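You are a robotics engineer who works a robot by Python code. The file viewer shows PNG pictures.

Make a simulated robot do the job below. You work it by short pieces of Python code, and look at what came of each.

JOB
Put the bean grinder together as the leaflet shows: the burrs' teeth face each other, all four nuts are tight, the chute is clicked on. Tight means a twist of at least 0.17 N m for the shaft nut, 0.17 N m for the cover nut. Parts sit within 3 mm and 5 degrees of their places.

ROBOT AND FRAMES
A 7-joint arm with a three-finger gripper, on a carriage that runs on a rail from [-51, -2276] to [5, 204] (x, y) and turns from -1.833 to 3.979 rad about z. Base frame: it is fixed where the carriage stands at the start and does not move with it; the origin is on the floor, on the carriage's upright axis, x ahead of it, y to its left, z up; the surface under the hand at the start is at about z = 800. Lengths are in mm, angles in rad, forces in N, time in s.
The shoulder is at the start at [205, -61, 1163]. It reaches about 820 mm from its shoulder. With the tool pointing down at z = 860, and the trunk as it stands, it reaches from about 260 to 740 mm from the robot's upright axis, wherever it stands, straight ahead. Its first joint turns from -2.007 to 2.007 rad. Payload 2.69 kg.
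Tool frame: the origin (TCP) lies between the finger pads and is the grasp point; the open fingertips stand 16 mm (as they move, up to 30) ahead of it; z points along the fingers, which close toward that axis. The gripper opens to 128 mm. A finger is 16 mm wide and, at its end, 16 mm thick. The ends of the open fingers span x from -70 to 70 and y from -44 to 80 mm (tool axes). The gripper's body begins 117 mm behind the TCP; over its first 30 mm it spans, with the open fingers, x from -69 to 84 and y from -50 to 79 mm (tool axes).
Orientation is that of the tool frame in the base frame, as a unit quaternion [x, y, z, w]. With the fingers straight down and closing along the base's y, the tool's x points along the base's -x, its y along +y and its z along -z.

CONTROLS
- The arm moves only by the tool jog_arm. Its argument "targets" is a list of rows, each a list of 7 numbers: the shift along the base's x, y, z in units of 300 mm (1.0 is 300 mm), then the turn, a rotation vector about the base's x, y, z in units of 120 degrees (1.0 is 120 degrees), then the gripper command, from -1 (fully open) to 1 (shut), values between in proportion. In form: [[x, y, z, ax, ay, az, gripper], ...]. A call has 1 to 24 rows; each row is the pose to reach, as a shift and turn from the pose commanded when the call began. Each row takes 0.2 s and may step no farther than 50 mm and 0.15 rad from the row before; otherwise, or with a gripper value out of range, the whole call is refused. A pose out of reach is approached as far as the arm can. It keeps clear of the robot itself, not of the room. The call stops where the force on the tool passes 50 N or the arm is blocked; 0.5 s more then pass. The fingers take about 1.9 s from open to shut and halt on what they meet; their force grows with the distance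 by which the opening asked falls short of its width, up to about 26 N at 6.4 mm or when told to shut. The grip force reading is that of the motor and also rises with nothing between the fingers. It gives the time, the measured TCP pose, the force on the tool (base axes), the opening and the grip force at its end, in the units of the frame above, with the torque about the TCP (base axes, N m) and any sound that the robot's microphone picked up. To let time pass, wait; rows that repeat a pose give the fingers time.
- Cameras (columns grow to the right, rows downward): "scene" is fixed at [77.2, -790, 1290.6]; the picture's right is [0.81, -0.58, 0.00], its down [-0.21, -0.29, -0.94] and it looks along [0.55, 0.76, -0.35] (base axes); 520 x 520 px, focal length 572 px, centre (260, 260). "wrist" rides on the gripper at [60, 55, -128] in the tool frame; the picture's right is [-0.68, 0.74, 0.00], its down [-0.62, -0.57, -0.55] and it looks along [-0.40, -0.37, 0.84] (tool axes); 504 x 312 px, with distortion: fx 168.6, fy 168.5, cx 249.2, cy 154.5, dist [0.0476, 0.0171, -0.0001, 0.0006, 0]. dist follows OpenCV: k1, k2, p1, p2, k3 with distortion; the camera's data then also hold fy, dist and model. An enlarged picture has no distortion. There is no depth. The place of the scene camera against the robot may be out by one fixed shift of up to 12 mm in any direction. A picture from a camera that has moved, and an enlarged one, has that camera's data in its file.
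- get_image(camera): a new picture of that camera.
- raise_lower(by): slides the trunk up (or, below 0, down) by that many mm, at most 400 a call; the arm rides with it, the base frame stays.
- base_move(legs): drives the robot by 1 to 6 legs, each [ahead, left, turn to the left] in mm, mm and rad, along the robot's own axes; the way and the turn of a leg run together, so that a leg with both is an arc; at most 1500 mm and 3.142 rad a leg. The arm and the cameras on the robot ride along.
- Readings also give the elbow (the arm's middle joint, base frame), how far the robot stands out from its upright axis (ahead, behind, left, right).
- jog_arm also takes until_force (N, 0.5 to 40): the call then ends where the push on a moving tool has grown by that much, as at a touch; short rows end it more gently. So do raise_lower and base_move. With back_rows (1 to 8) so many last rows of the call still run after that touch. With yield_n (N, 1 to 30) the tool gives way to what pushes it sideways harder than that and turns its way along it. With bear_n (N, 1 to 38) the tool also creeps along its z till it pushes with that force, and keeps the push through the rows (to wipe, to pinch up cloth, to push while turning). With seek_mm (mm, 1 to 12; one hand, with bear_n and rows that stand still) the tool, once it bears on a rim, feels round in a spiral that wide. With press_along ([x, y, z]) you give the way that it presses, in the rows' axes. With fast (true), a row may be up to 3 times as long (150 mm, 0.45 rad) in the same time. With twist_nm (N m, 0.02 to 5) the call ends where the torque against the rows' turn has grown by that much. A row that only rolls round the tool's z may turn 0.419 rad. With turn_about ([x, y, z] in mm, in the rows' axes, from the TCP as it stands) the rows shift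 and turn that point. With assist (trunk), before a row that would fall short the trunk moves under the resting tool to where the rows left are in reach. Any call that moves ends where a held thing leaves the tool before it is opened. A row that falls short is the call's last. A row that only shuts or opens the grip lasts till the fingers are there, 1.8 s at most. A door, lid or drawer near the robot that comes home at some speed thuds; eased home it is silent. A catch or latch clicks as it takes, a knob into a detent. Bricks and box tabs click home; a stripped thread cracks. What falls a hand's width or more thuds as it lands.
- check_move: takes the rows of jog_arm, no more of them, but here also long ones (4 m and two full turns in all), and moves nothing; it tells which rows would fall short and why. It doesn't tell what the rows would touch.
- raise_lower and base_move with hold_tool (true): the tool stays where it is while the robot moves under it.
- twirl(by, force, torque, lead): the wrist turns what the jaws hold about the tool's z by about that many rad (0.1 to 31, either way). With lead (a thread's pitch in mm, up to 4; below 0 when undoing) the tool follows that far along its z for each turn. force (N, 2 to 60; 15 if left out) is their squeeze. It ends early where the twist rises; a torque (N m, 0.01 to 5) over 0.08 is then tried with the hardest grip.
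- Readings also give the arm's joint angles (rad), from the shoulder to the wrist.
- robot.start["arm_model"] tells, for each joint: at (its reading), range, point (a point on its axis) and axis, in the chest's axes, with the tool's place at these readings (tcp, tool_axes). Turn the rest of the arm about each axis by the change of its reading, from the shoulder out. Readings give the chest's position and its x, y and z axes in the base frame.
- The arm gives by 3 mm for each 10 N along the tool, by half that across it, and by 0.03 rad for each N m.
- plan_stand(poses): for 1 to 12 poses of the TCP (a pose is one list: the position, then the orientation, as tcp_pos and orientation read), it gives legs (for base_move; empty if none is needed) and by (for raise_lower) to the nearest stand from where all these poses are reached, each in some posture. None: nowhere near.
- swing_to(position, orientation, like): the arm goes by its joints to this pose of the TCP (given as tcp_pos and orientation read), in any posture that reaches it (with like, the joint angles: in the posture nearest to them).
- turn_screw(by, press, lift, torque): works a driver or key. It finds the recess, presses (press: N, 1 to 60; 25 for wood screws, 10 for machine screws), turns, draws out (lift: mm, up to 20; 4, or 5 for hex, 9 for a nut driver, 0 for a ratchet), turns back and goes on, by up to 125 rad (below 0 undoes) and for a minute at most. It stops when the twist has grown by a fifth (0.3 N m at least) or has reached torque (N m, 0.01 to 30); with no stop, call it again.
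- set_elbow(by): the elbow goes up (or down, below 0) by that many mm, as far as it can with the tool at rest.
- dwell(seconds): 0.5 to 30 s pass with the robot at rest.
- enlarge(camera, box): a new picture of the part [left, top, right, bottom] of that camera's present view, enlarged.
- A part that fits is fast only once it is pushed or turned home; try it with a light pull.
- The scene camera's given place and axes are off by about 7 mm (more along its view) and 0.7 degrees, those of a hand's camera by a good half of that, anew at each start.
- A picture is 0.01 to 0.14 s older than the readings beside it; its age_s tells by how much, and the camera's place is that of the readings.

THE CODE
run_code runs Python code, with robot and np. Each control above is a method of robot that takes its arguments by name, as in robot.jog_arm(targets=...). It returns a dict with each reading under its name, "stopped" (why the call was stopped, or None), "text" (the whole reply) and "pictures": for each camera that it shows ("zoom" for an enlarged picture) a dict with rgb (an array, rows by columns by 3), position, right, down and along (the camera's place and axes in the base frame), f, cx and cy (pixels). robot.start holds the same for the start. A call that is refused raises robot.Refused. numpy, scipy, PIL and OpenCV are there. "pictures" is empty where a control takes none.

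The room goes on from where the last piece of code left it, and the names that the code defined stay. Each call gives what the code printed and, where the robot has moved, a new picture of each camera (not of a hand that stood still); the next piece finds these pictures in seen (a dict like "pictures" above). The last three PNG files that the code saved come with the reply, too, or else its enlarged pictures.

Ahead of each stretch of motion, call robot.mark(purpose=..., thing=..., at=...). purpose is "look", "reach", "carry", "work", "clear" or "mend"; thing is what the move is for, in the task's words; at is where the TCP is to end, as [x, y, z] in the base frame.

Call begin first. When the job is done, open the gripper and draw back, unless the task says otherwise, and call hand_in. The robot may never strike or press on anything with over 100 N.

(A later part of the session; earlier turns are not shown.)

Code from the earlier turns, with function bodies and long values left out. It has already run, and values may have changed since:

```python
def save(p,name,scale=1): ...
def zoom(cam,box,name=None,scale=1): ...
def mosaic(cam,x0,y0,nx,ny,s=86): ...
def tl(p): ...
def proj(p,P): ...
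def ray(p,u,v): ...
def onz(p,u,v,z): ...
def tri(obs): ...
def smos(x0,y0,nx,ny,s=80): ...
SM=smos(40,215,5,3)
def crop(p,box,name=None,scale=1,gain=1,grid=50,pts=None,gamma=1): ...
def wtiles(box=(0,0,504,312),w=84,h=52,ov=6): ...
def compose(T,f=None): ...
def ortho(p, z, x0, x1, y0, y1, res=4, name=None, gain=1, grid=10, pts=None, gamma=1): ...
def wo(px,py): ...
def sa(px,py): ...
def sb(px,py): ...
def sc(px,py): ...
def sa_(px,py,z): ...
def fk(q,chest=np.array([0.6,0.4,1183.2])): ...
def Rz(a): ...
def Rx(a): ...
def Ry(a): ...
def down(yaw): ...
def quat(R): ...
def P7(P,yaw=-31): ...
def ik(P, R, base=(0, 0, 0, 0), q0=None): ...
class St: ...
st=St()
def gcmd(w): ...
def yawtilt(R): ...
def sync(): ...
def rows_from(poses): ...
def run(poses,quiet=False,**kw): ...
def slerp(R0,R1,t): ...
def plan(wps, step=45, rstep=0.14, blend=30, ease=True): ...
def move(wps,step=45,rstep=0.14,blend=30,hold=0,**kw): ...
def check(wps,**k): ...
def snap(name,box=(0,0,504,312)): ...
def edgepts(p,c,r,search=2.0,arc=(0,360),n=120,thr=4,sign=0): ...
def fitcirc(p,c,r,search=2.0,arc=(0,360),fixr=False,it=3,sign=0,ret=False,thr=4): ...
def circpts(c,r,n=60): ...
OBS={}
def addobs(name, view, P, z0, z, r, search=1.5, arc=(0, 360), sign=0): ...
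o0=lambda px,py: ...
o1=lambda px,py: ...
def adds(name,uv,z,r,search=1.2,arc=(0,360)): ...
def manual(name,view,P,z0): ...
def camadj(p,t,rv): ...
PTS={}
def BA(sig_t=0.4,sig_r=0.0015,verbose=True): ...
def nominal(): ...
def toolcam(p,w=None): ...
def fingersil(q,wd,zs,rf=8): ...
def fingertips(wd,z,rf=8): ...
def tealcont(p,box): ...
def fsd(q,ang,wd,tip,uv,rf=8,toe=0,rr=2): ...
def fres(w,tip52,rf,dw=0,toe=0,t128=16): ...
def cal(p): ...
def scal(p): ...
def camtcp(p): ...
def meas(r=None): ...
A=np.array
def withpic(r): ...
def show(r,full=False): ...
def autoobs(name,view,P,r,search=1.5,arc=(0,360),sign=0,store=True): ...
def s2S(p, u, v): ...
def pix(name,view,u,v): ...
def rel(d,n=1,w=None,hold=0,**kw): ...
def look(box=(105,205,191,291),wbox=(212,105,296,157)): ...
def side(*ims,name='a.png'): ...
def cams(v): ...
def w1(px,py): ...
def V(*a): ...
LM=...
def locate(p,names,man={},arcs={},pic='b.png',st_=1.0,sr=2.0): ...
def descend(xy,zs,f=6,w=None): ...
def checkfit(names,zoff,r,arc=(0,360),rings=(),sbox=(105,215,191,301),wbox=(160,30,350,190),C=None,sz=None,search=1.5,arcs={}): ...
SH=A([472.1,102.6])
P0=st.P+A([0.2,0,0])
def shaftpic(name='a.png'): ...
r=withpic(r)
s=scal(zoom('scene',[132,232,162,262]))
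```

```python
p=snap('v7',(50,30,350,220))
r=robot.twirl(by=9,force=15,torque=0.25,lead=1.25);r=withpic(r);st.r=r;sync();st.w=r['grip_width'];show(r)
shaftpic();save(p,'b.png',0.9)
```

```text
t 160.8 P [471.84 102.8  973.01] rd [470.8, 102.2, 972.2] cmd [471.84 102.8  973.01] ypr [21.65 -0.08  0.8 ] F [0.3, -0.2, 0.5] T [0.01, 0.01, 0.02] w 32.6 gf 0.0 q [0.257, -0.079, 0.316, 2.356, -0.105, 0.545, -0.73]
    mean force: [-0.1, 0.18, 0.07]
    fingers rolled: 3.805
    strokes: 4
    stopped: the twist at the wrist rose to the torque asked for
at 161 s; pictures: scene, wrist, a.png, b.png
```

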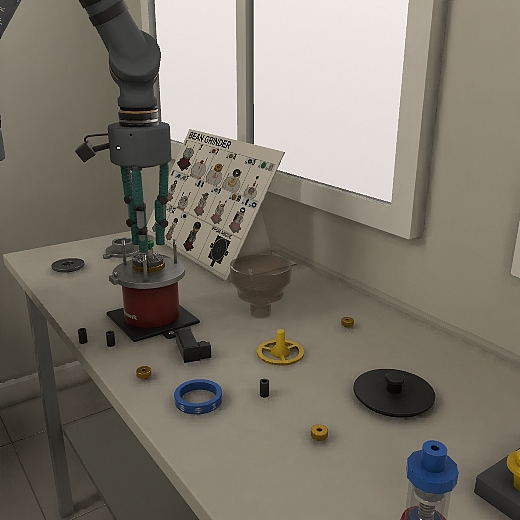

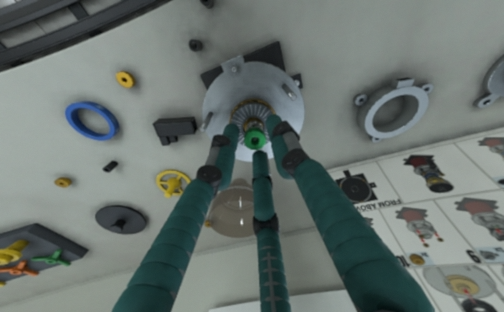

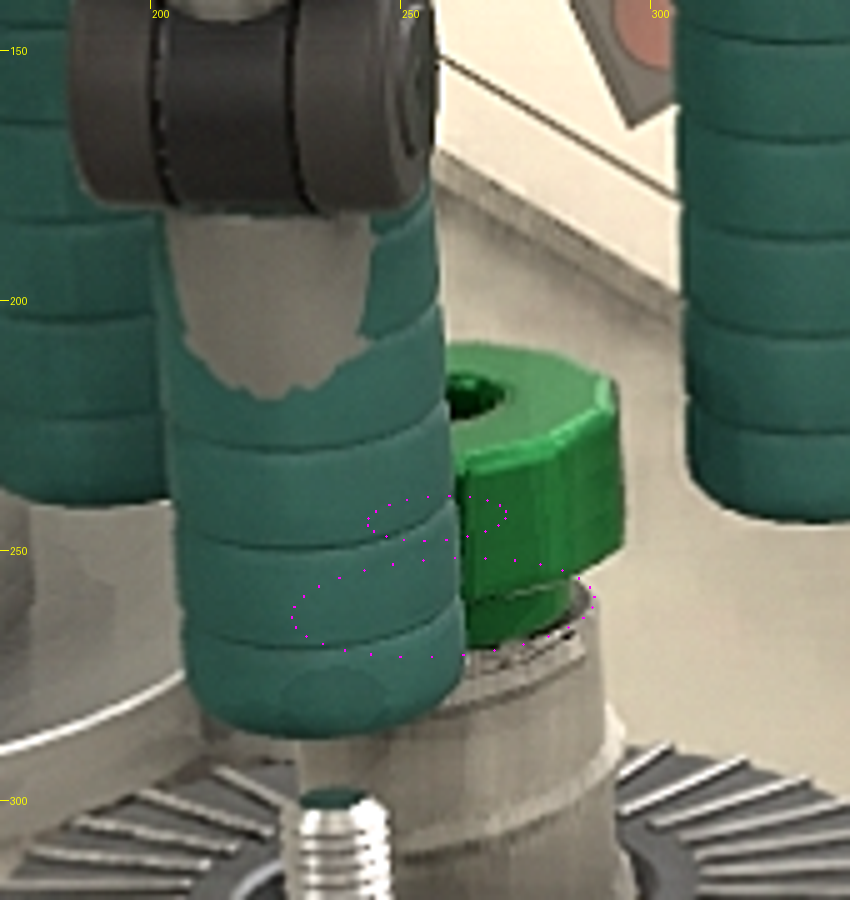

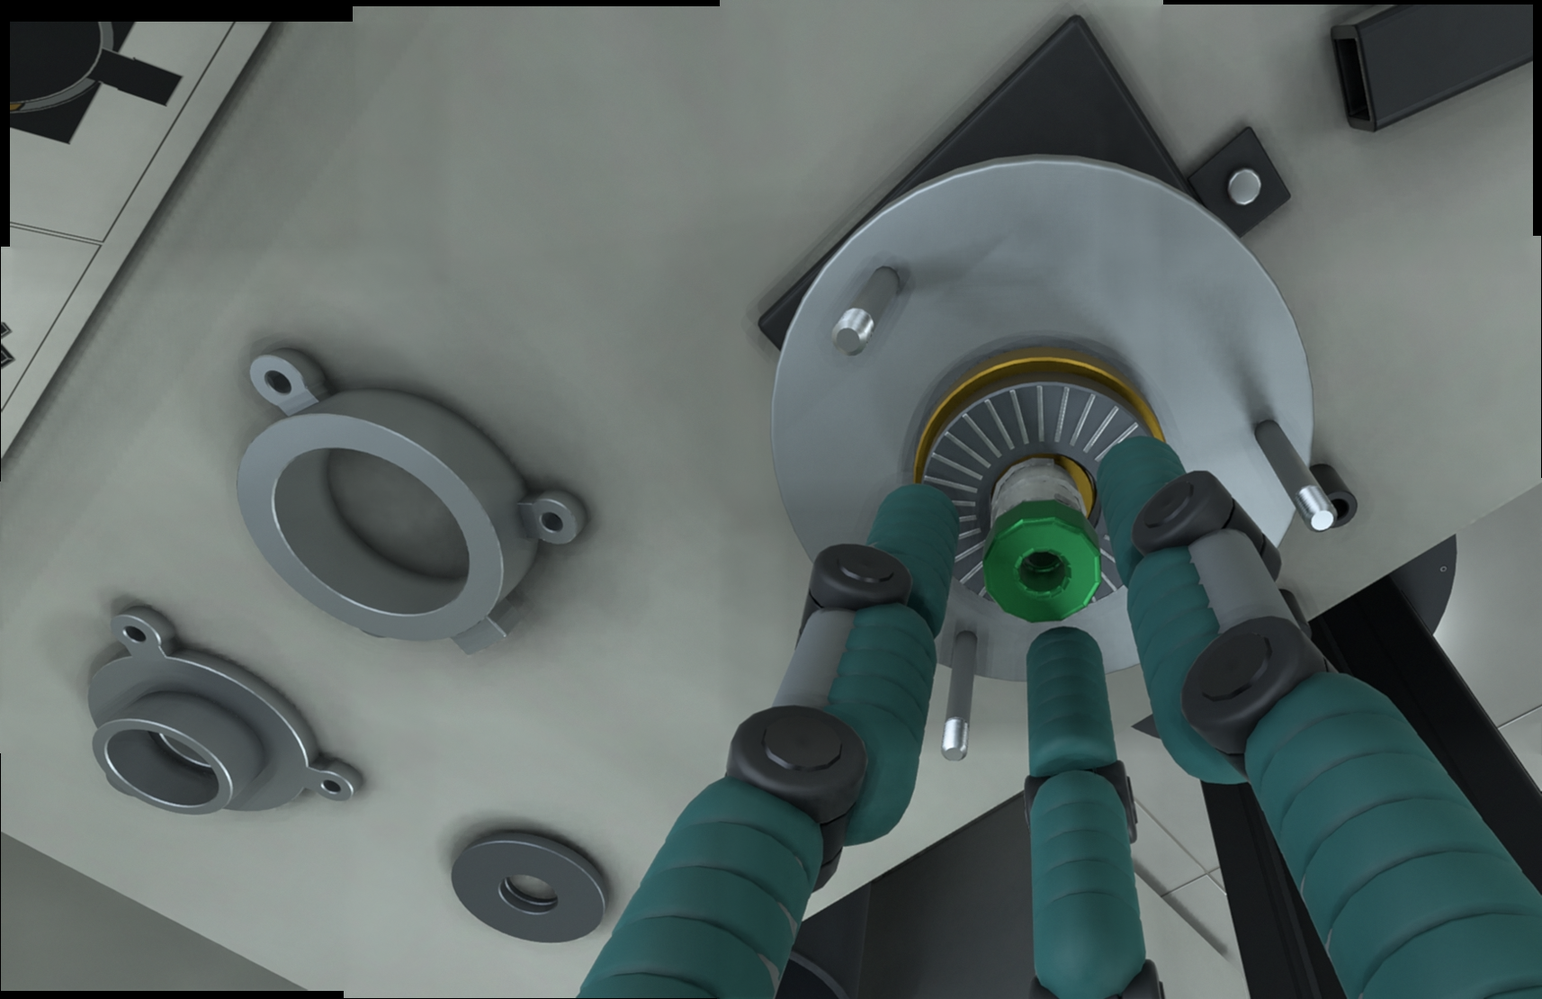

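```python
p=snap('v8',(90,10,504,200))
def rough(name,view,r,search=2.5,P=None): return autoobs(name,view,PTS[name] if P is None else P,r,search)
for n,(u,v) in dict(studA=(849,339),studC=(1322.5,519.5),studB=(953.5,755),earB=(278,381.5),earA=(552.5,521),covE1=(136,634),covE2=(332,785)).items(): pix(n,'v7',u/0.9,v/0.9)
autoobs('chamber','v7',[576,312,830],31.2,3);autoobs('chamber','v1',[576,312,830],31.2,3);autoobs('chamber','v2',[576,312,830],31.2,3);autoobs('chamber','v8',[576,312,830],31.2,3)
autoobs('upper','v7',[433,452,812],35,3);autoobs('upper','S',[432,451,812],35,3,(0,170));autoobs('upper','v5',[434,452,812],35,3,(200,340))
autoobs('screwA','v7',[470,26,807],4.65,2.5);autoobs('screwA','v0',[470,26,807],4.65,2.5)
pix('covE1','v1',*w1(651,92));pix('covE1','S',*sa(945,185));pix('covE2','S',*sa(575,237))
autoobs('covE1','v5',[620.5,445,808],3.6,2);autoobs('covE2','v5',[530.5,463,808],3.6,2)
for n,r_ in dict(earA=3.5,earB=3.5,nut1=3.4,sp2=3.55,sp3=3.55).items(): rough(n,'v8',r_)
save(p,'a.png',0.7)
ortho(cal(p),810,500,650,240,390,res=6,name='b.png',gain=1.3,grid=10)
```

```text
chamber v7 [576.83 310.73 830.    31.23   0.06 120.  ]
chamber v1 [576.34 311.78 830.    31.58   0.1  120.  ]
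chamber v2 [575.61 312.15 830.    31.14   0.14  85.  ]
chamber v8 [574.31 310.73 830.    31.15   0.1  120.  ]
upper v7 [434.98 451.17 812.    35.77   0.1  120.  ]
upper S [431.49 449.39 812.    35.49   0.1  120.  ]
upper v5 [433.98 452.17 812.    35.13   0.07  99.  ]
screwA v7 [470.81  26.24 807.     4.6    0.07 120.  ]
screwA v0 [469.51  25.61 807.     4.78   0.07 120.  ]
covE1 v5 [621.44 444.86 808.     4.11   0.04 120.  ]
covE2 v5 [530.88 462.7  808.     4.18   0.04 120.  ]
earA v8 [539.5  273.88 809.66   3.69   0.07 120.  ]
earB v8 [628.08 298.95 810.72   2.94   0.19 120.  ]
nut1 v8 [373.37 -69.   813.49   3.44   0.09 120.  ]
sp2 v8 [371.46  55.62 824.16   4.09   0.06 120.  ]
sp3 v8 [ 494.26 -215.77  824.49    3.53    0.09  120.  ]
at 161 s; pictures: a.png, b.png
```

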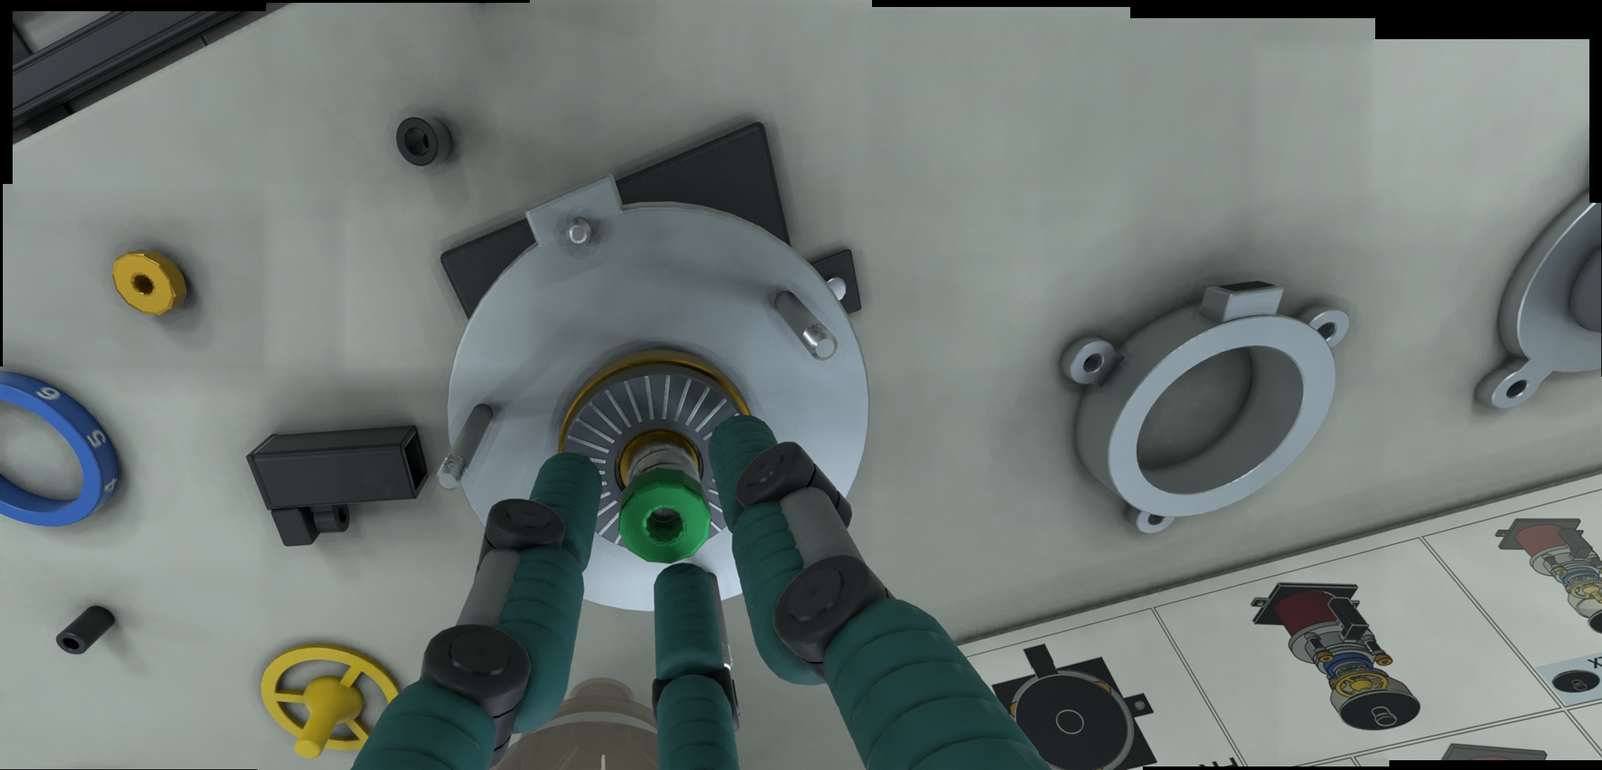

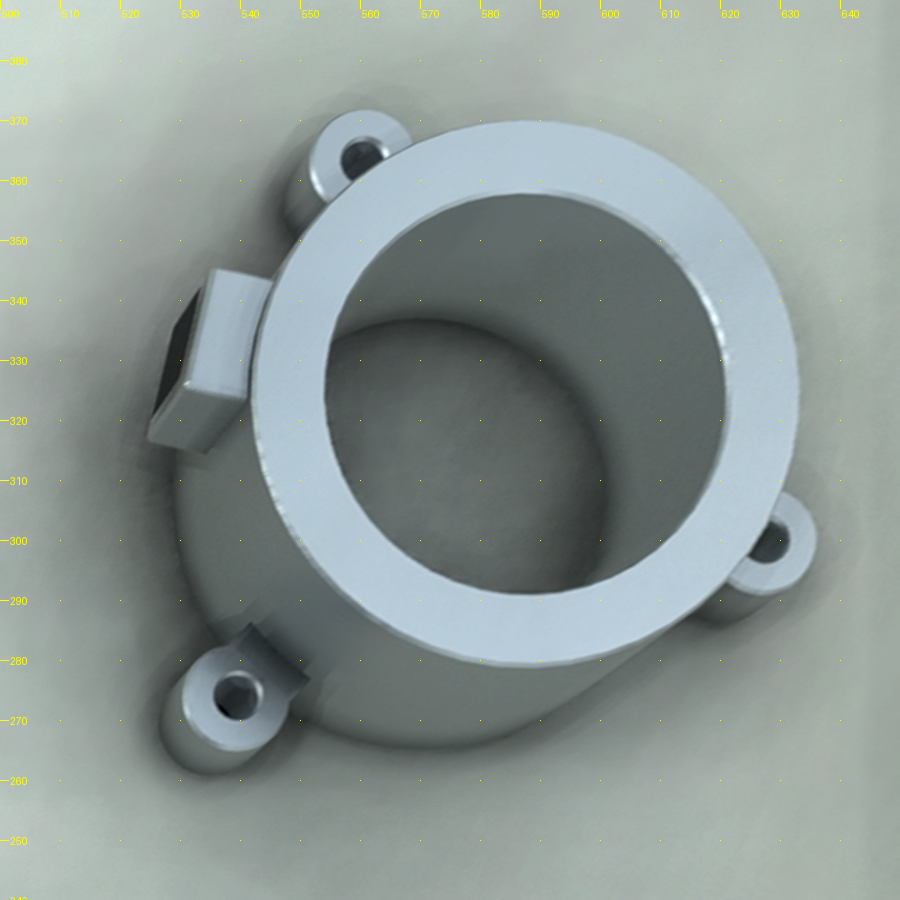

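```python
for n,(u,v) in dict(studB=(824,349),studC=(447.5,482),pin=(577.5,233),covE2=(1517,388)).items(): pix(n,'v8',u/0.7,v/0.7)
pix('earB','v8',*proj(cal(p),[500+768/6,390-541/6,810])[0]);pix('earC','v8',*proj(cal(p),[500+364/6,390-159/6,810])[0]);manual('earC','v1',o1(535.5,257.5),805)
autoobs('plate','v8',[471.5,103,900],62.3,1.5,(0,110));autoobs('plate','v7',[472.5,103,900],62.3,1.5,(100,230))
OBS['plate'].pop('v8');OBS['plate'].pop('v7')
BA(sig_t=0.7,sig_r=0.0015)
E=A([PTS[k][:2] for k in('earB','earC','earA')]);ce=E.mean(0);print(ce,np.degrees(np.arctan2(*(E-ce).T[::-1])),np.linalg.norm(E-ce,axis=1))
E=A([PTS[k][:2] for k in('studA','studB','studC')]);ce=E.mean(0);print(ce,np.degrees(np.arctan2(*(E-ce).T[::-1])),np.linalg.norm(E-ce,axis=1))
```

```text
plate v8 [471.9  103.03 900.    63.24   0.04  80.  ]
plate v7 [473.75 103.24 900.    64.4    0.12  48.  ]
cost 795.1441214953801 w [-4.72  1.01 -1.56 -0.09 -6.58 -0.62] [0.23 0.25 0.42 1.02 0.88 0.55] s [-9.5   8.94  5.95 -1.16  7.88 -0.05] b [ 0.6   0.6  -0.06]
v0 [ 0.14 -0.13  0.3  -0.6  -1.1   0.44]
v1 [-0.69  0.03  0.05  0.3   0.6  -0.14]
v2 [ 0.11  0.62 -0.07 -0.86  1.93 -1.  ]
v3 [-0.02  0.04  1.35 -0.3  -0.2   0.18]
v4 [ 0.38 -0.66 -0.88  0.34 -1.12  0.34]
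v5 [-0.17 -1.24  0.04  0.08 -0.65 -0.09]
v7 [ 0.37  0.45 -0.29  0.21  0.22 -1.01]
v8 [ 0.06  0.83 -0.03  0.83  0.84  0.5 ]
washer [568.2  205.85 805.07] [0.44 0.46 0.93] {'v0': 0.5, 'v1': 0.8, 'v2': 1.2, 'v3': 0.3}
lower [457.04 229.78 808.47] [0.43 0.45 0.85] {'v1': 0.2, 'v2': 0.5, 'S': 1.1, 'v3': 0.4, 'v5': 0.3}
earA [540.   273.94 810.58] [0.41 0.47 0.87] {'v1': 0.7, 'v2': 0.3, 'v3': 0.3, 'v5': 0.5, 'v7': 1.2, 'v8': 0.2}
earB [628.15 299.79 811.08] [0.54 0.59 1.01] {'v0': 0.3, 'v1': 0.4, 'v7': 0.3, 'v8': 0.2}
screwB [473.8  179.74 807.01] [0.42 0.45 0.9 ] {'v1': 0.4, 'v2': 0.8, 'v3': 0.4, 'v4': 0.3}
green [399.39  10.99 814.03] [0.49 0.56 0.96] {'v0': 0.4, 'v1': 0.2, 'S': 0.9, 'v4': 0.1}
nut1 [374.08 -68.47 814.08] [0.53 0.67 0.97] {'v0': 0.2, 'v1': 0.1, 'S': 0.4, 'v4': 0.2, 'v8': 0.2}
nut2 [ 746.06 -127.66  813.78] [0.85 0.83 1.07] {'v0': 0.2, 'v1': 0.2, 'S': 0.2}
sp3 [ 494.67 -214.72  824.97] [0.58 0.95 0.99] {'v0': 0.3, 'v1': 0.2, 'S': 0.3, 'v8': 0.2}
auger [608.15 136.81 820.82] [0.53 0.46 0.96] {'v0': 0.2, 'v1': 0.3, 'S': 0.5, 'v4': 0.3}
plate [471.97 102.96 900.1 ] [0.4  0.44 0.83] {'v0': 0.7, 'v1': 0.4, 'S': 0.7, 'v4': 0.6}
guard [ 587.64 -133.89  805.46] [0.62 0.8  1.03] {'v0': 0.1, 'v1': 0.1, 'S': 0.0}
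shafttop [472.09 102.89 946.11] [0.41 0.45 0.77] {'v0': 0.3, 'v1': 0.3, 'S': 0.2}
leafcorner [676.5  168.32 805.42] [0.71 0.53 1.08] {'v0': 0.6, 'v1': 0.4, 'S': 2.3}
studB [446.82 149.22 948.76] [0.38 0.4  0.71] {'v4': 0.1, 'S': 2.3, 'v7': 0.4, 'v8': 0.1}
studA [524.9  101.72 948.15] [0.39 0.42 0.71] {'v4': 0.5, 'S': 0.5, 'v0': 2.0, 'v1': 0.5, 'v7': 0.2}
pin [410.1  104.24 909.86] [0.43 0.44 0.81] {'v4': 1.2, 'S': 1.2, 'v8': 1.2}
sp1 [337.41  93.43 824.49] [0.53 0.49 0.95] {'v4': 0.1, 'S': 0.6, 'v1': 0.4}
sp2 [372.08  55.99 824.67] [0.49 0.5  0.94] {'v4': 0.3, 'S': 0.1, 'v1': 1.2, 'v8': 0.5}
studC [444.84  57.69 948.52] [0.41 0.45 0.72] {'S': 0.5, 'v0': 2.3, 'v1': 1.2, 'v7': 0.2, 'v8': 0.8}
covE1 [619.09 445.45 808.83] [0.56 0.72 0.94] {'v7': 0.4, 'v1': 0.6, 'S': 1.5, 'v5': 0.2}
covE2 [557.2  474.76 760.55] [0.6  0.79 1.17] {'v7': 98.4, 'S': 118.4, 'v5': 0.2, 'v8': 269.2}
chamber [576.31 311.84 829.14] [0.45 0.54 0.94] {'v7': 0.3, 'v1': 0.3, 'v2': 0.7, 'v8': 1.5}
upper [433.48 453.11 810.51] [0.48 0.75 1.  ] {'v7': 0.4, 'S': 0.5, 'v5': 0.1}
screwA [470.35  25.97 806.98] [0.47 0.53 1.55] {'v7': 0.1, 'v0': 0.1}
earC [560.76 362.94 811.76] [0.54 0.7  1.11] {'v8': 0.2, 'v1': 0.4}
[576.3  312.22] [ -13.49  107.04 -133.48] [53.32 53.05 52.76]
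[472.19 102.88] [  -1.26  118.69 -121.18] [52.73 52.83 52.82]
at 161 s; pictures: none, as the robot has not moved
```

```python
OBS['covE1']['v8']=OBS['covE2'].pop('v8')
BA(sig_t=0.7,sig_r=0.0015,verbose=False);print({k:PTS[k] for k in('covE1','covE2','upper','chamber','shafttop','studA','studB','studC','pin')})
SC=scal(SM)
for k in LM: LM[k]=(PTS[k],LM[k][1])
LM['screwA']=(PTS['screwA'],4.65)
SH=PTS['shafttop'][:2].copy()
st.P=(meas()[0]+A(st.r['tcp_pos']))/2
robot.mark(purpose='reach',thing='grinding chamber',at=[576,312,842])
wps=[(V(472,103,1003),None,40),(V(576.3,312,960),down(-13.4),100),(V(576.3,312,856),None,100)]
ps=plan(wps,blend=25)
ps+=[(V(576.3,312,z),down(-13.4),100) for z in (848,843,841)]
run(ps)
p=snap('v9',(170,50,350,210));c=cal(p);P,R=camtcp(p)
o=fitcirc(c,[P[0],P[1],P[2]-12],31.2,3);print(o-np.r_[P,0,0,0])
ortho(c,810.7,500,650,240,390,res=6,name='a.png',gain=1.3,grid=10)
```

```text
cost 42.32198879437502 w [-4.74  0.89 -1.59 -0.9  -6.51 -0.55] [0.23 0.25 0.41 0.99 0.9  0.55] s [-8.84 10.21  5.75  0.    7.32 -0.13] b [ 0.57  0.63 -0.04]
{'covE1': array([619.05, 445.57, 808.72]), 'covE2': array([529.51, 463.25, 808.43]), 'upper': array([433.33, 453.05, 810.79]), 'chamber': array([576.29, 311.69, 829.32]), 'shafttop': array([472.1 , 102.88, 946.01]), 'studA': array([525.  , 101.73, 947.97]), 'studB': array([446.82, 149.28, 948.63]), 'studC': array([444.82,  57.64, 948.29]), 'pin': array([410.12, 104.29, 909.67])}
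t 163.7 P [577.57 311.45 840.98] rd [575.8, 313.7, 841.5] cmd [576.5 312.4 841. ] ypr [-13.6    0.05   0.14] F [-0.6, 0.2, -0.6] T [0.0, 0.01, 0.0] w 99.2 gf 0.0 q [-0.234, -0.016, 0.934, 1.829, -0.105, 0.438, 0.363]
[ -0.89   1.52 -12.    31.36   0.06 120.  ]
at 164 s; pictures: scene, wrist, a.png
```

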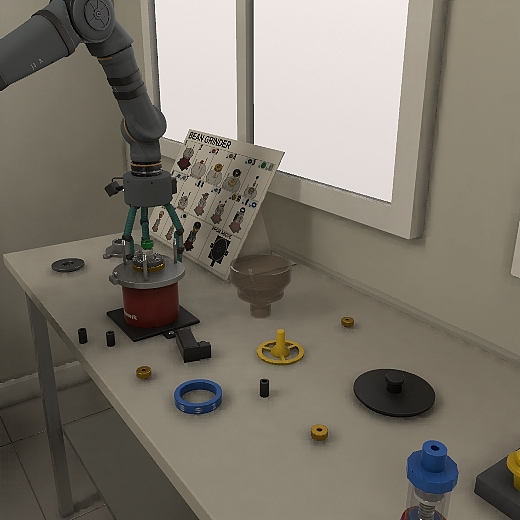

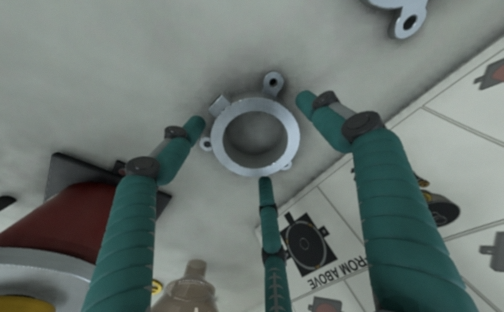

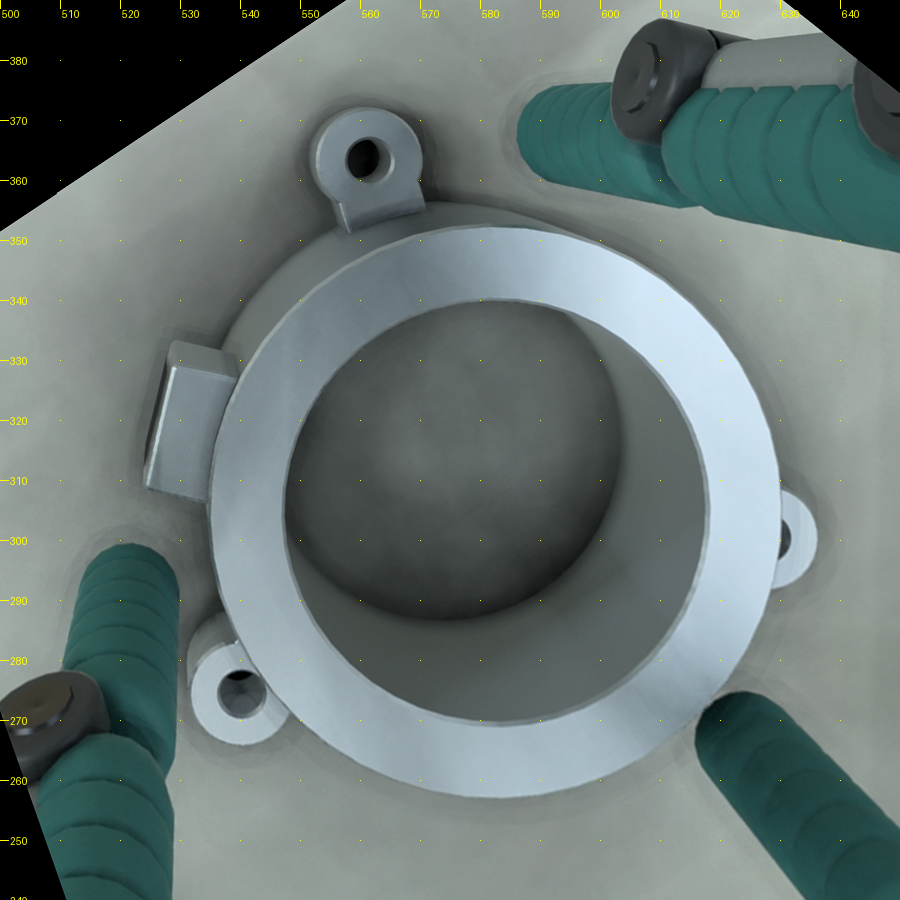

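```python
run([(st.P+A([-0.5,0.6,0]),st.R,93),(st.P+A([-0.5,0.6,0]),st.R,0)])
robot.mark(purpose='carry',thing='grinding chamber',at=[472,103,941])
Rt=down(-1.2)
ps=plan([(V(576,312,930),None,0),(V(545,250,1025),None,0),(V(472,103,1025),Rt,0),(V(472,103,1003),None,0)],blend=35)
ps+=[(V(472,103,z),Rt,0) for z in (999,996,994,993)]
run(ps)
p=snap('v10',(130,20,380,220))
save(p,'a.png')
s=scal(zoom('scene',[105,205,191,291]));save(s,'b.png',2)
```

```text
t 165.2 P [576.66 312.49 842.28] rd [576.6, 314.3, 842.4] cmd [576. 313. 841.] ypr [-13.49   0.02   0.16] F [-0.5, -0.2, -0.6] T [0.0, 0.0, -0.01] w 84.6 gf 25.4 q [-0.236, -0.016, 0.934, 1.829, -0.105, 0.436, 0.367]
t 168.4 P [473.17 103.51 994.04] rd [474.1, 104.7, 992.8] cmd [472.2 103.4 993. ] ypr [-0.98 -0.18  0.05] F [0.1, -0.1, -2.7] T [-0.02, 0.0, 0.0] w 84.6 gf 25.1 q [0.187, 0.016, 0.253, 2.328, -0.161, 0.649, -0.36]
at 168 s; pictures: scene, wrist, a.png, b.png
```

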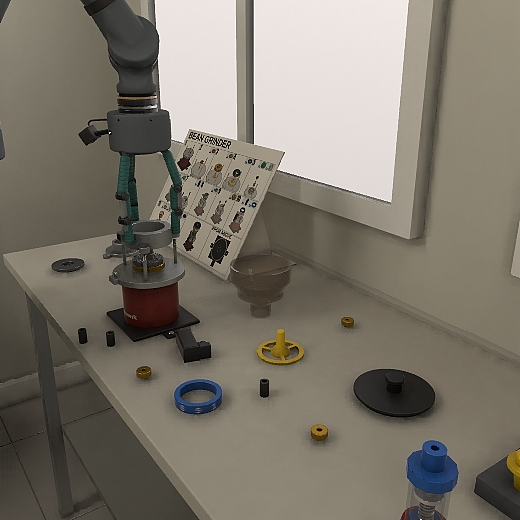

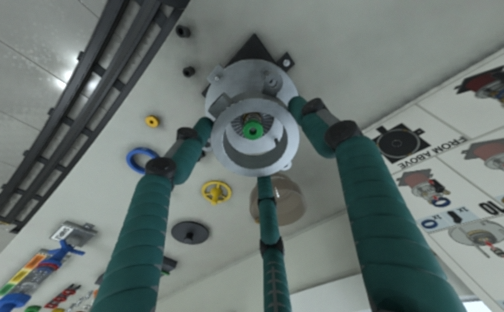

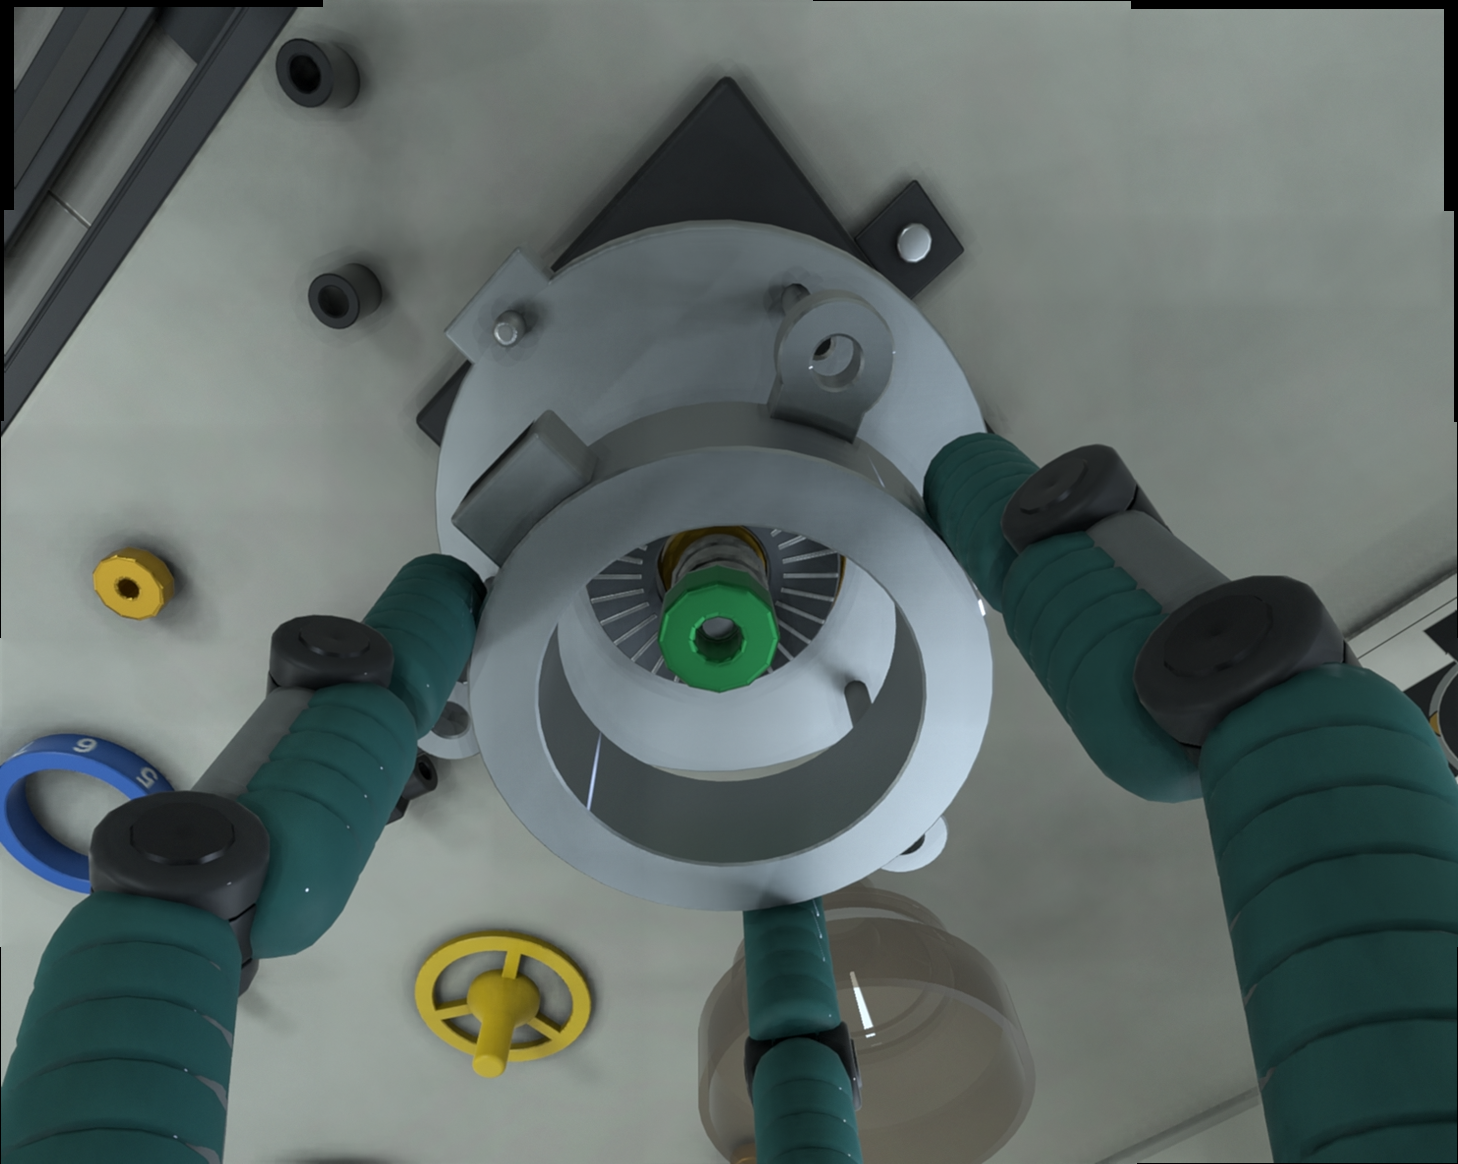

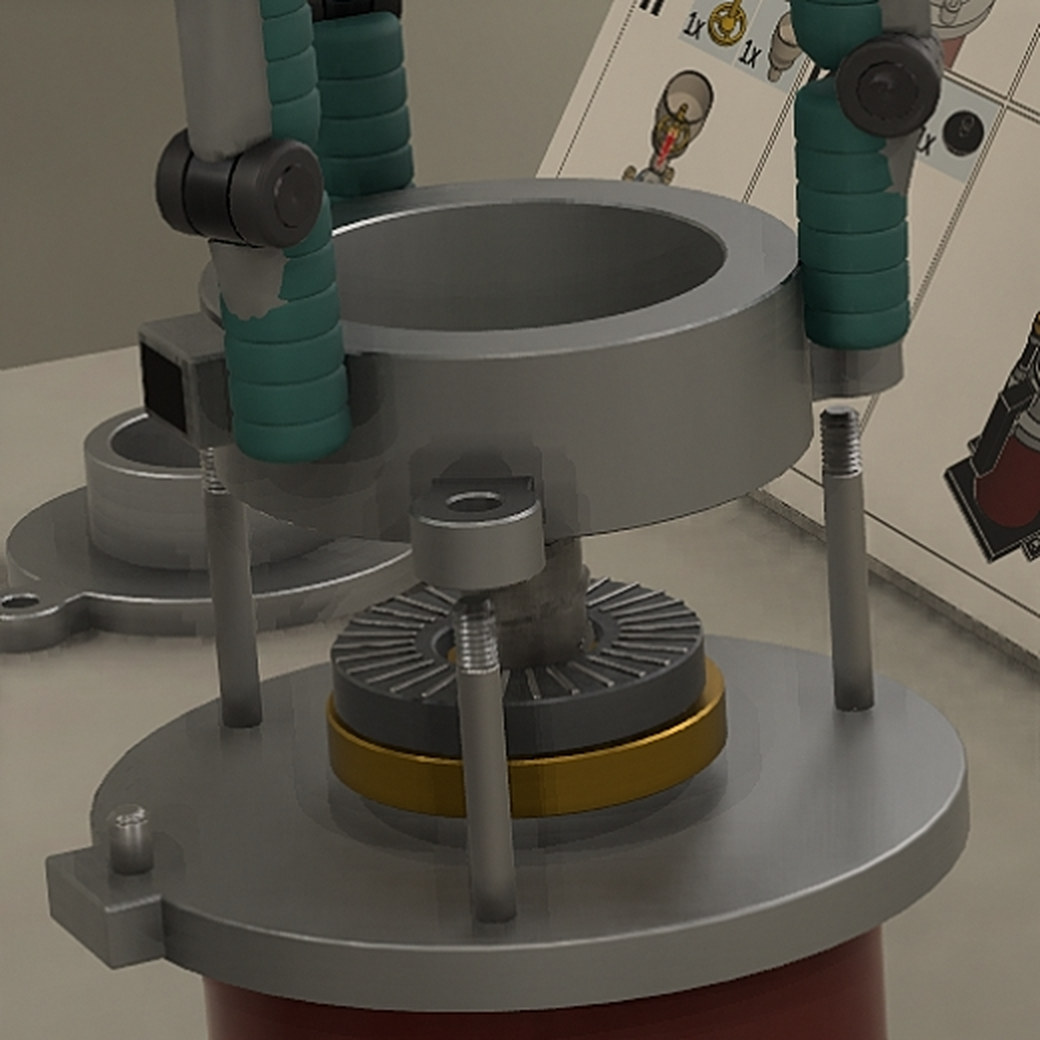

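```python
def earcheck(p,s,zoff_top,zoff_ear,names=('screwB','sp1','nut1','pin'),rin=31.2,rear=8.9,arcs=None):
    q=locate(p,list(names),pic=None);P=q['P']
    o=fitcirc(q,[P[0],P[1],P[2]-zoff_top],rin,2);print('bore',o,o[:2]-SH)
    ze=P[2]-zoff_ear;ims=[];sims=[]
    for k in 'ABC':
        c=PTS['stud'+k]
        oo=fitcirc(q,[c[0]+o[0]-SH[0],c[1]+o[1]-SH[1],ze],rear,1.5,(arcs or {}).get(k,(0,360)),fixr=True)
        print(k,oo,None if oo is None else oo[:2]-c[:2])
        pts=np.vstack([circpts([c[0],c[1],ze],rear,40),circpts([c[0],c[1],ze],3.9,20)])
        ims.append(ortho(q,ze,c[0]-12,c[0]+12,c[1]-12,c[1]+12,res=20,gain=1.4,grid=2,pts=pts))
        u,v=proj(s,[c[0],c[1],ze-6])[0]
        sims.append(crop(s,[u-48,v-48,u+48,v+48],None,5,1.6,pts=proj(s,np.vstack([pts,circpts([c[0],c[1],ze-10.7],rear,40)]))))
    side(*ims,name='a.png');side(*sims,name='b.png');return q
ARC={'A':(-110,50),'B':(30,210),'C':(200,290)}
q=earcheck(p,s,12.7,31.3,arcs=ARC)
```

```text
located TCP [473.59 103.68 993.97] [-1.15 -0.2   0.13] adj [ 0.51  0.21  0.16  0.72 -0.59  3.07] {'screwB': 0.6, 'sp1': 0.9, 'nut1': 0.3, 'pin': 0.2}
bore [473.22 104.   981.27  31.53   0.16 119.  ] [1.13 1.12]
A [525.92 102.72 962.67   8.9    0.04  93.  ] [0.92 0.99]
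B [448.02 149.98 962.67   8.9    0.15 120.  ] [1.2 0.7]
C [446.64  58.83 962.67   8.9    0.13  62.  ] [1.81 1.2 ]
at 168 s; pictures: a.png, b.png
```

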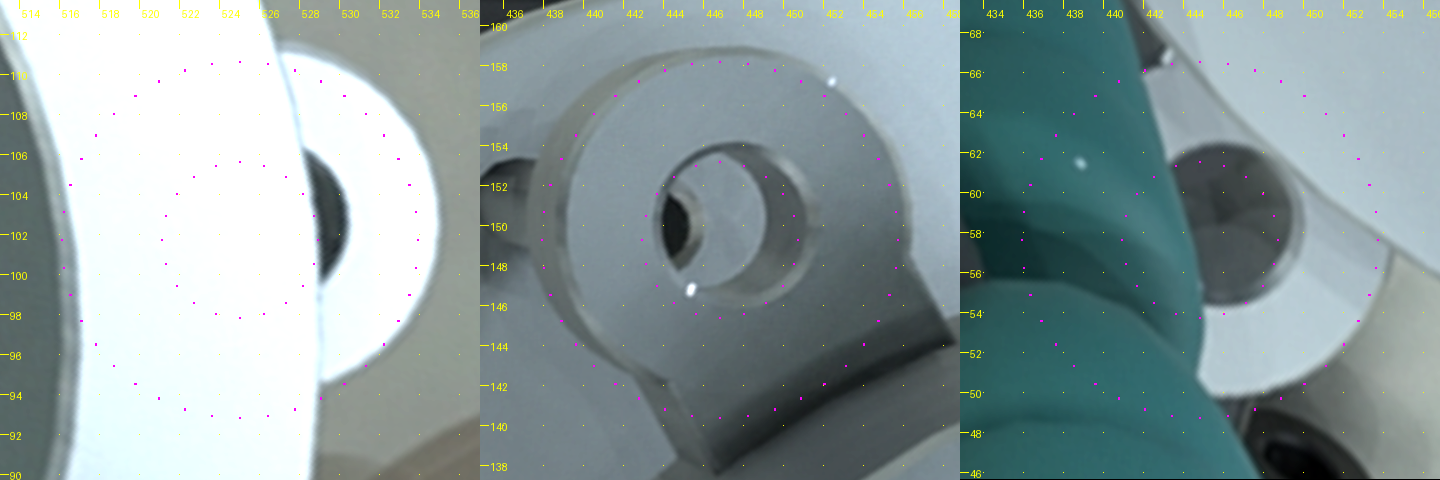

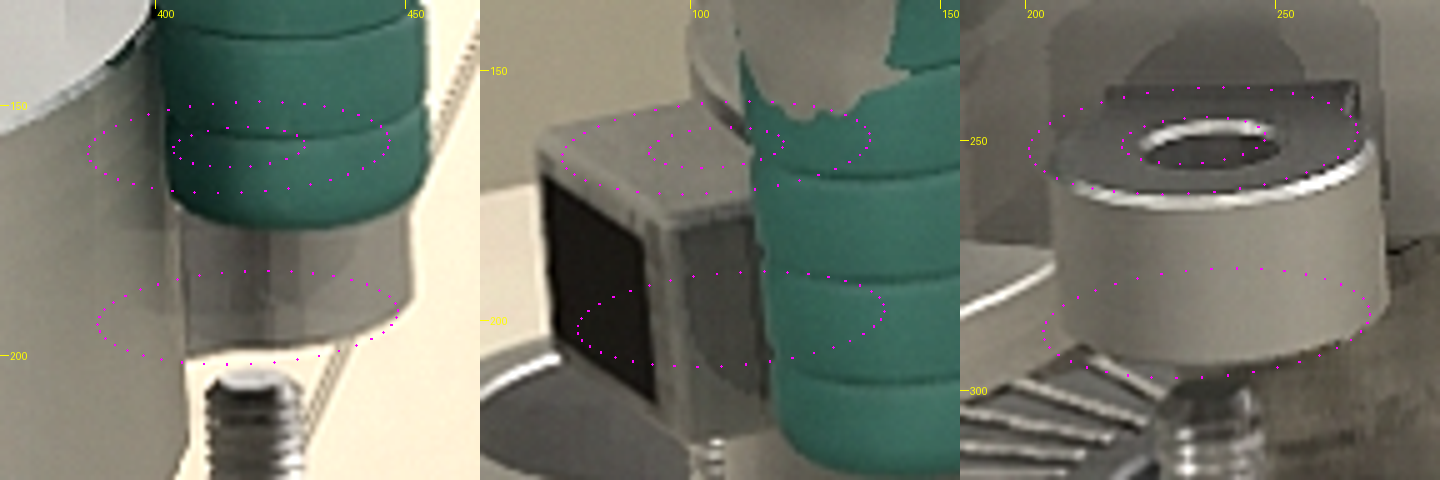

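```python
rel([-1.0,-0.7,-2],2)
p=snap('tmp',(130,20,340,190));s=scal(zoom('scene',[105,205,191,291]))
q=earcheck(p,s,13,31.5,arcs=ARC,rear=8.7)
```

```text
t 169.0 P [471.38 102.04 991.89] rd [471.7, 103.9, 990.5] cmd [471.2 102.7 991. ] ypr [-1.2  -0.16  0.18] F [0.9, -0.1, -2.4] T [-0.02, 0.0, 0.0] w 84.6 gf 25.6 q [0.188, 0.017, 0.253, 2.34, -0.155, 0.634, -0.36]
located TCP [471.37 103.05 991.66] [-1.18 -0.15  0.19] adj [ 0.67 -0.68 -0.2   0.24  0.27 -0.21] {'screwB': 0.6, 'sp1': 0.8, 'nut1': 0.7, 'pin': 0.2}
bore [471.05 103.36 978.66  31.57   0.13 119.  ] [-1.04  0.48]
A [523.98 101.98 960.16   8.7    0.04  94.  ] [-1.02  0.25]
B [445.53 149.73 960.16   8.7    0.21 120.  ] [-1.29  0.45]
C [444.39  57.94 960.16   8.7    0.12  62.  ] [-0.43  0.3 ]
at 169 s; pictures: scene, wrist, a.png, b.png
```

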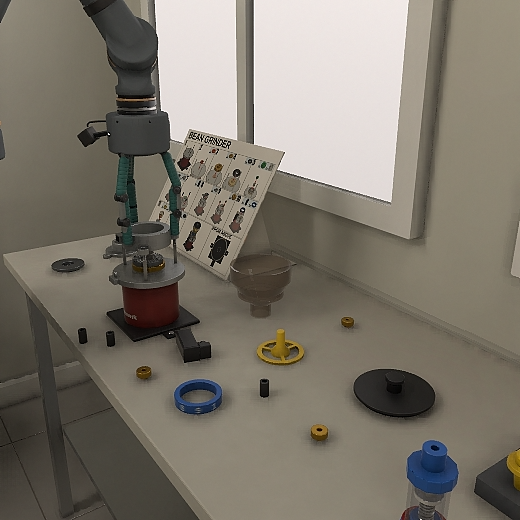

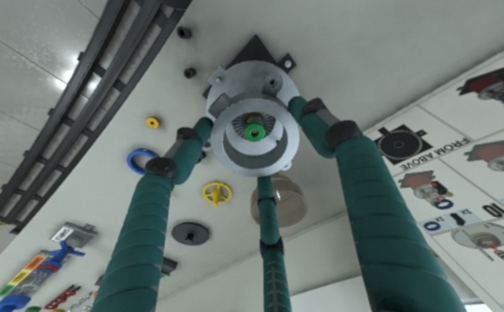

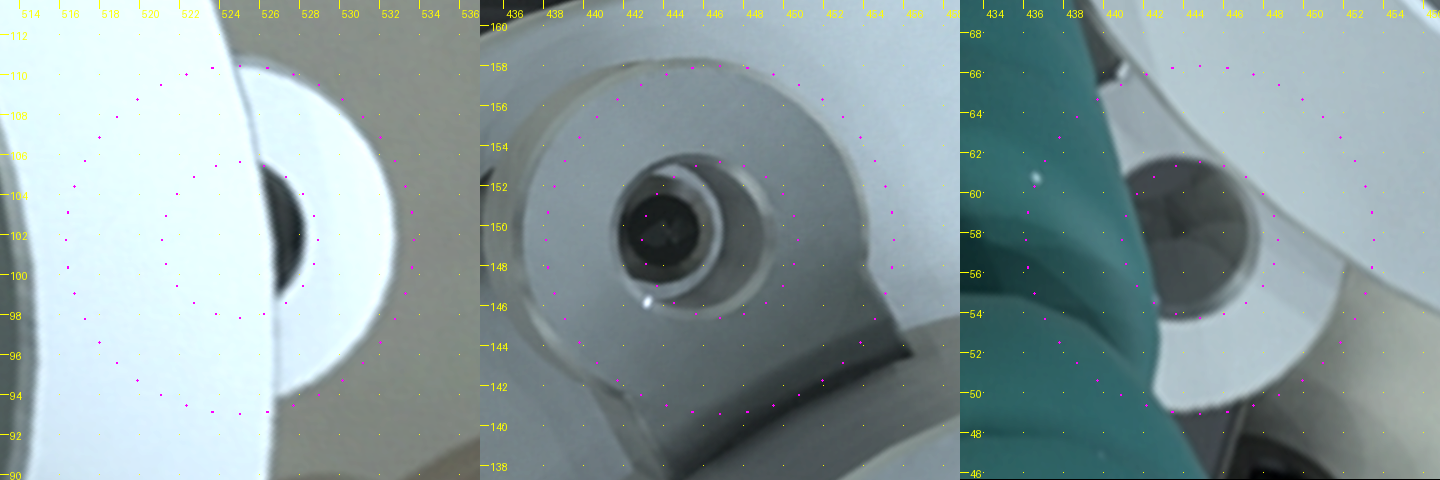

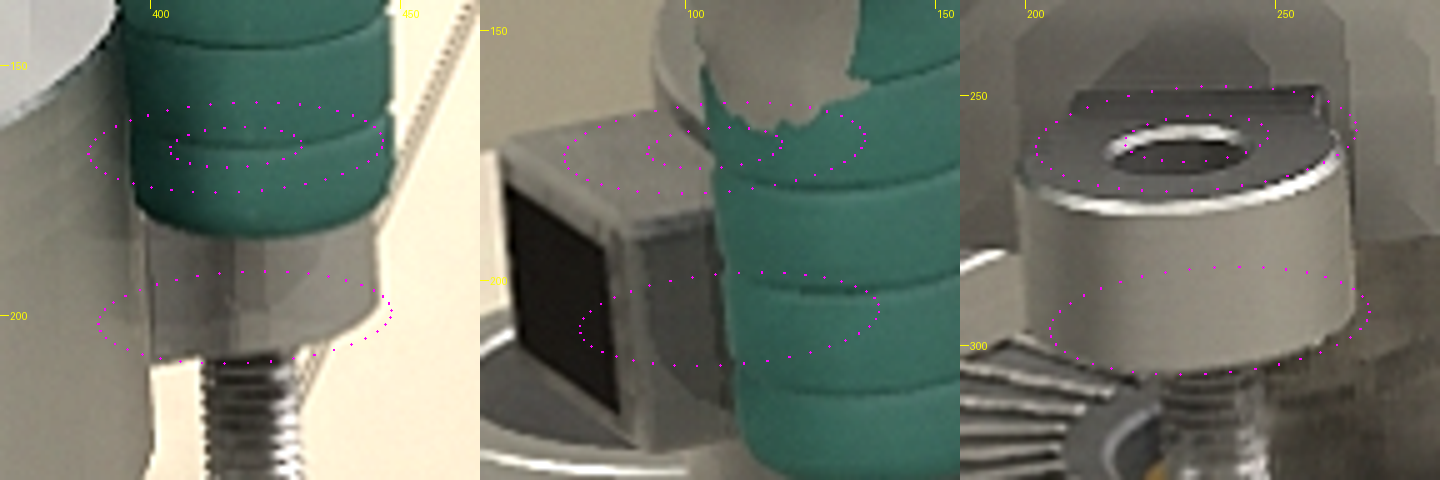

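```python
r=descend((472.05,102.45),[990.8,990,988.5,986.5,984,981,979,977,974,968,961,954,948,944,942,940.5,939,937.5],f=8)
```

```text
t 171.5 P [473.72 103.21 977.92] rd [471.9, 103.9, 978.1] cmd [472.05 102.45 978.01] ypr [-1.27 -0.16 -0.26] F [-1.4, -0.3, -1.2] T [-0.06, 0.06, 0.04] w 84.6 gf 25.2 q [0.18, 0.023, 0.295, 2.349, -0.152, 0.571, -0.328]
    stopped in row 10: the force on the tool changed by as much as was asked; the commanded pose now lies on the row's line, as far along as the tool got
at 171 s; pictures: scene, wrist
```

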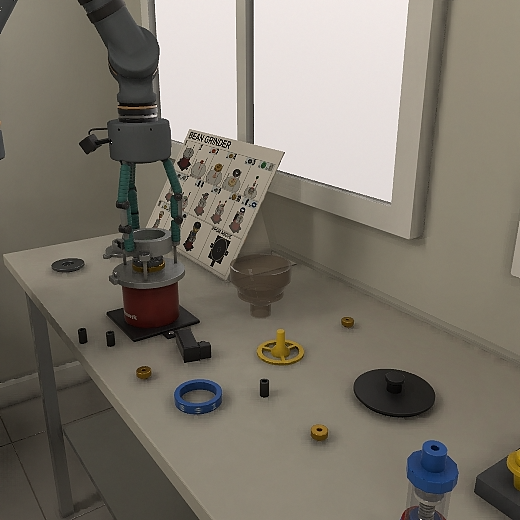

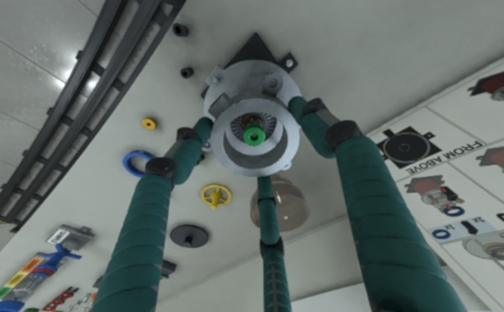

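```python
p=snap('tmp',(130,20,340,190));s=scal(zoom('scene',[105,205,191,291]))
q=earcheck(p,s,13,31.7,arcs=ARC,rear=8.7,names=('screwB','sp1','nut1','pin','studB'))
```

```text
located TCP [473.33 102.84 979.31] [-1.23 -0.11 -0.19] adj [-0.65  0.97 -1.16  1.45  0.69 -0.48] {'screwB': 0.2, 'sp1': 1.0, 'nut1': 1.3, 'pin': 0.7, 'studB': 0.6}
bore [473.13 103.16 966.31  31.55   0.08 119.  ] [1.03 0.28]
A [525.64 101.47 947.61   8.7    0.04  92.  ] [ 0.64 -0.26]
B [447.25 149.4  947.61   8.7    0.25 120.  ] [0.43 0.12]
C [448.82  56.82 947.61   8.7    0.31 112.  ] [ 3.99 -0.82]
at 171 s; pictures: a.png, b.png
```

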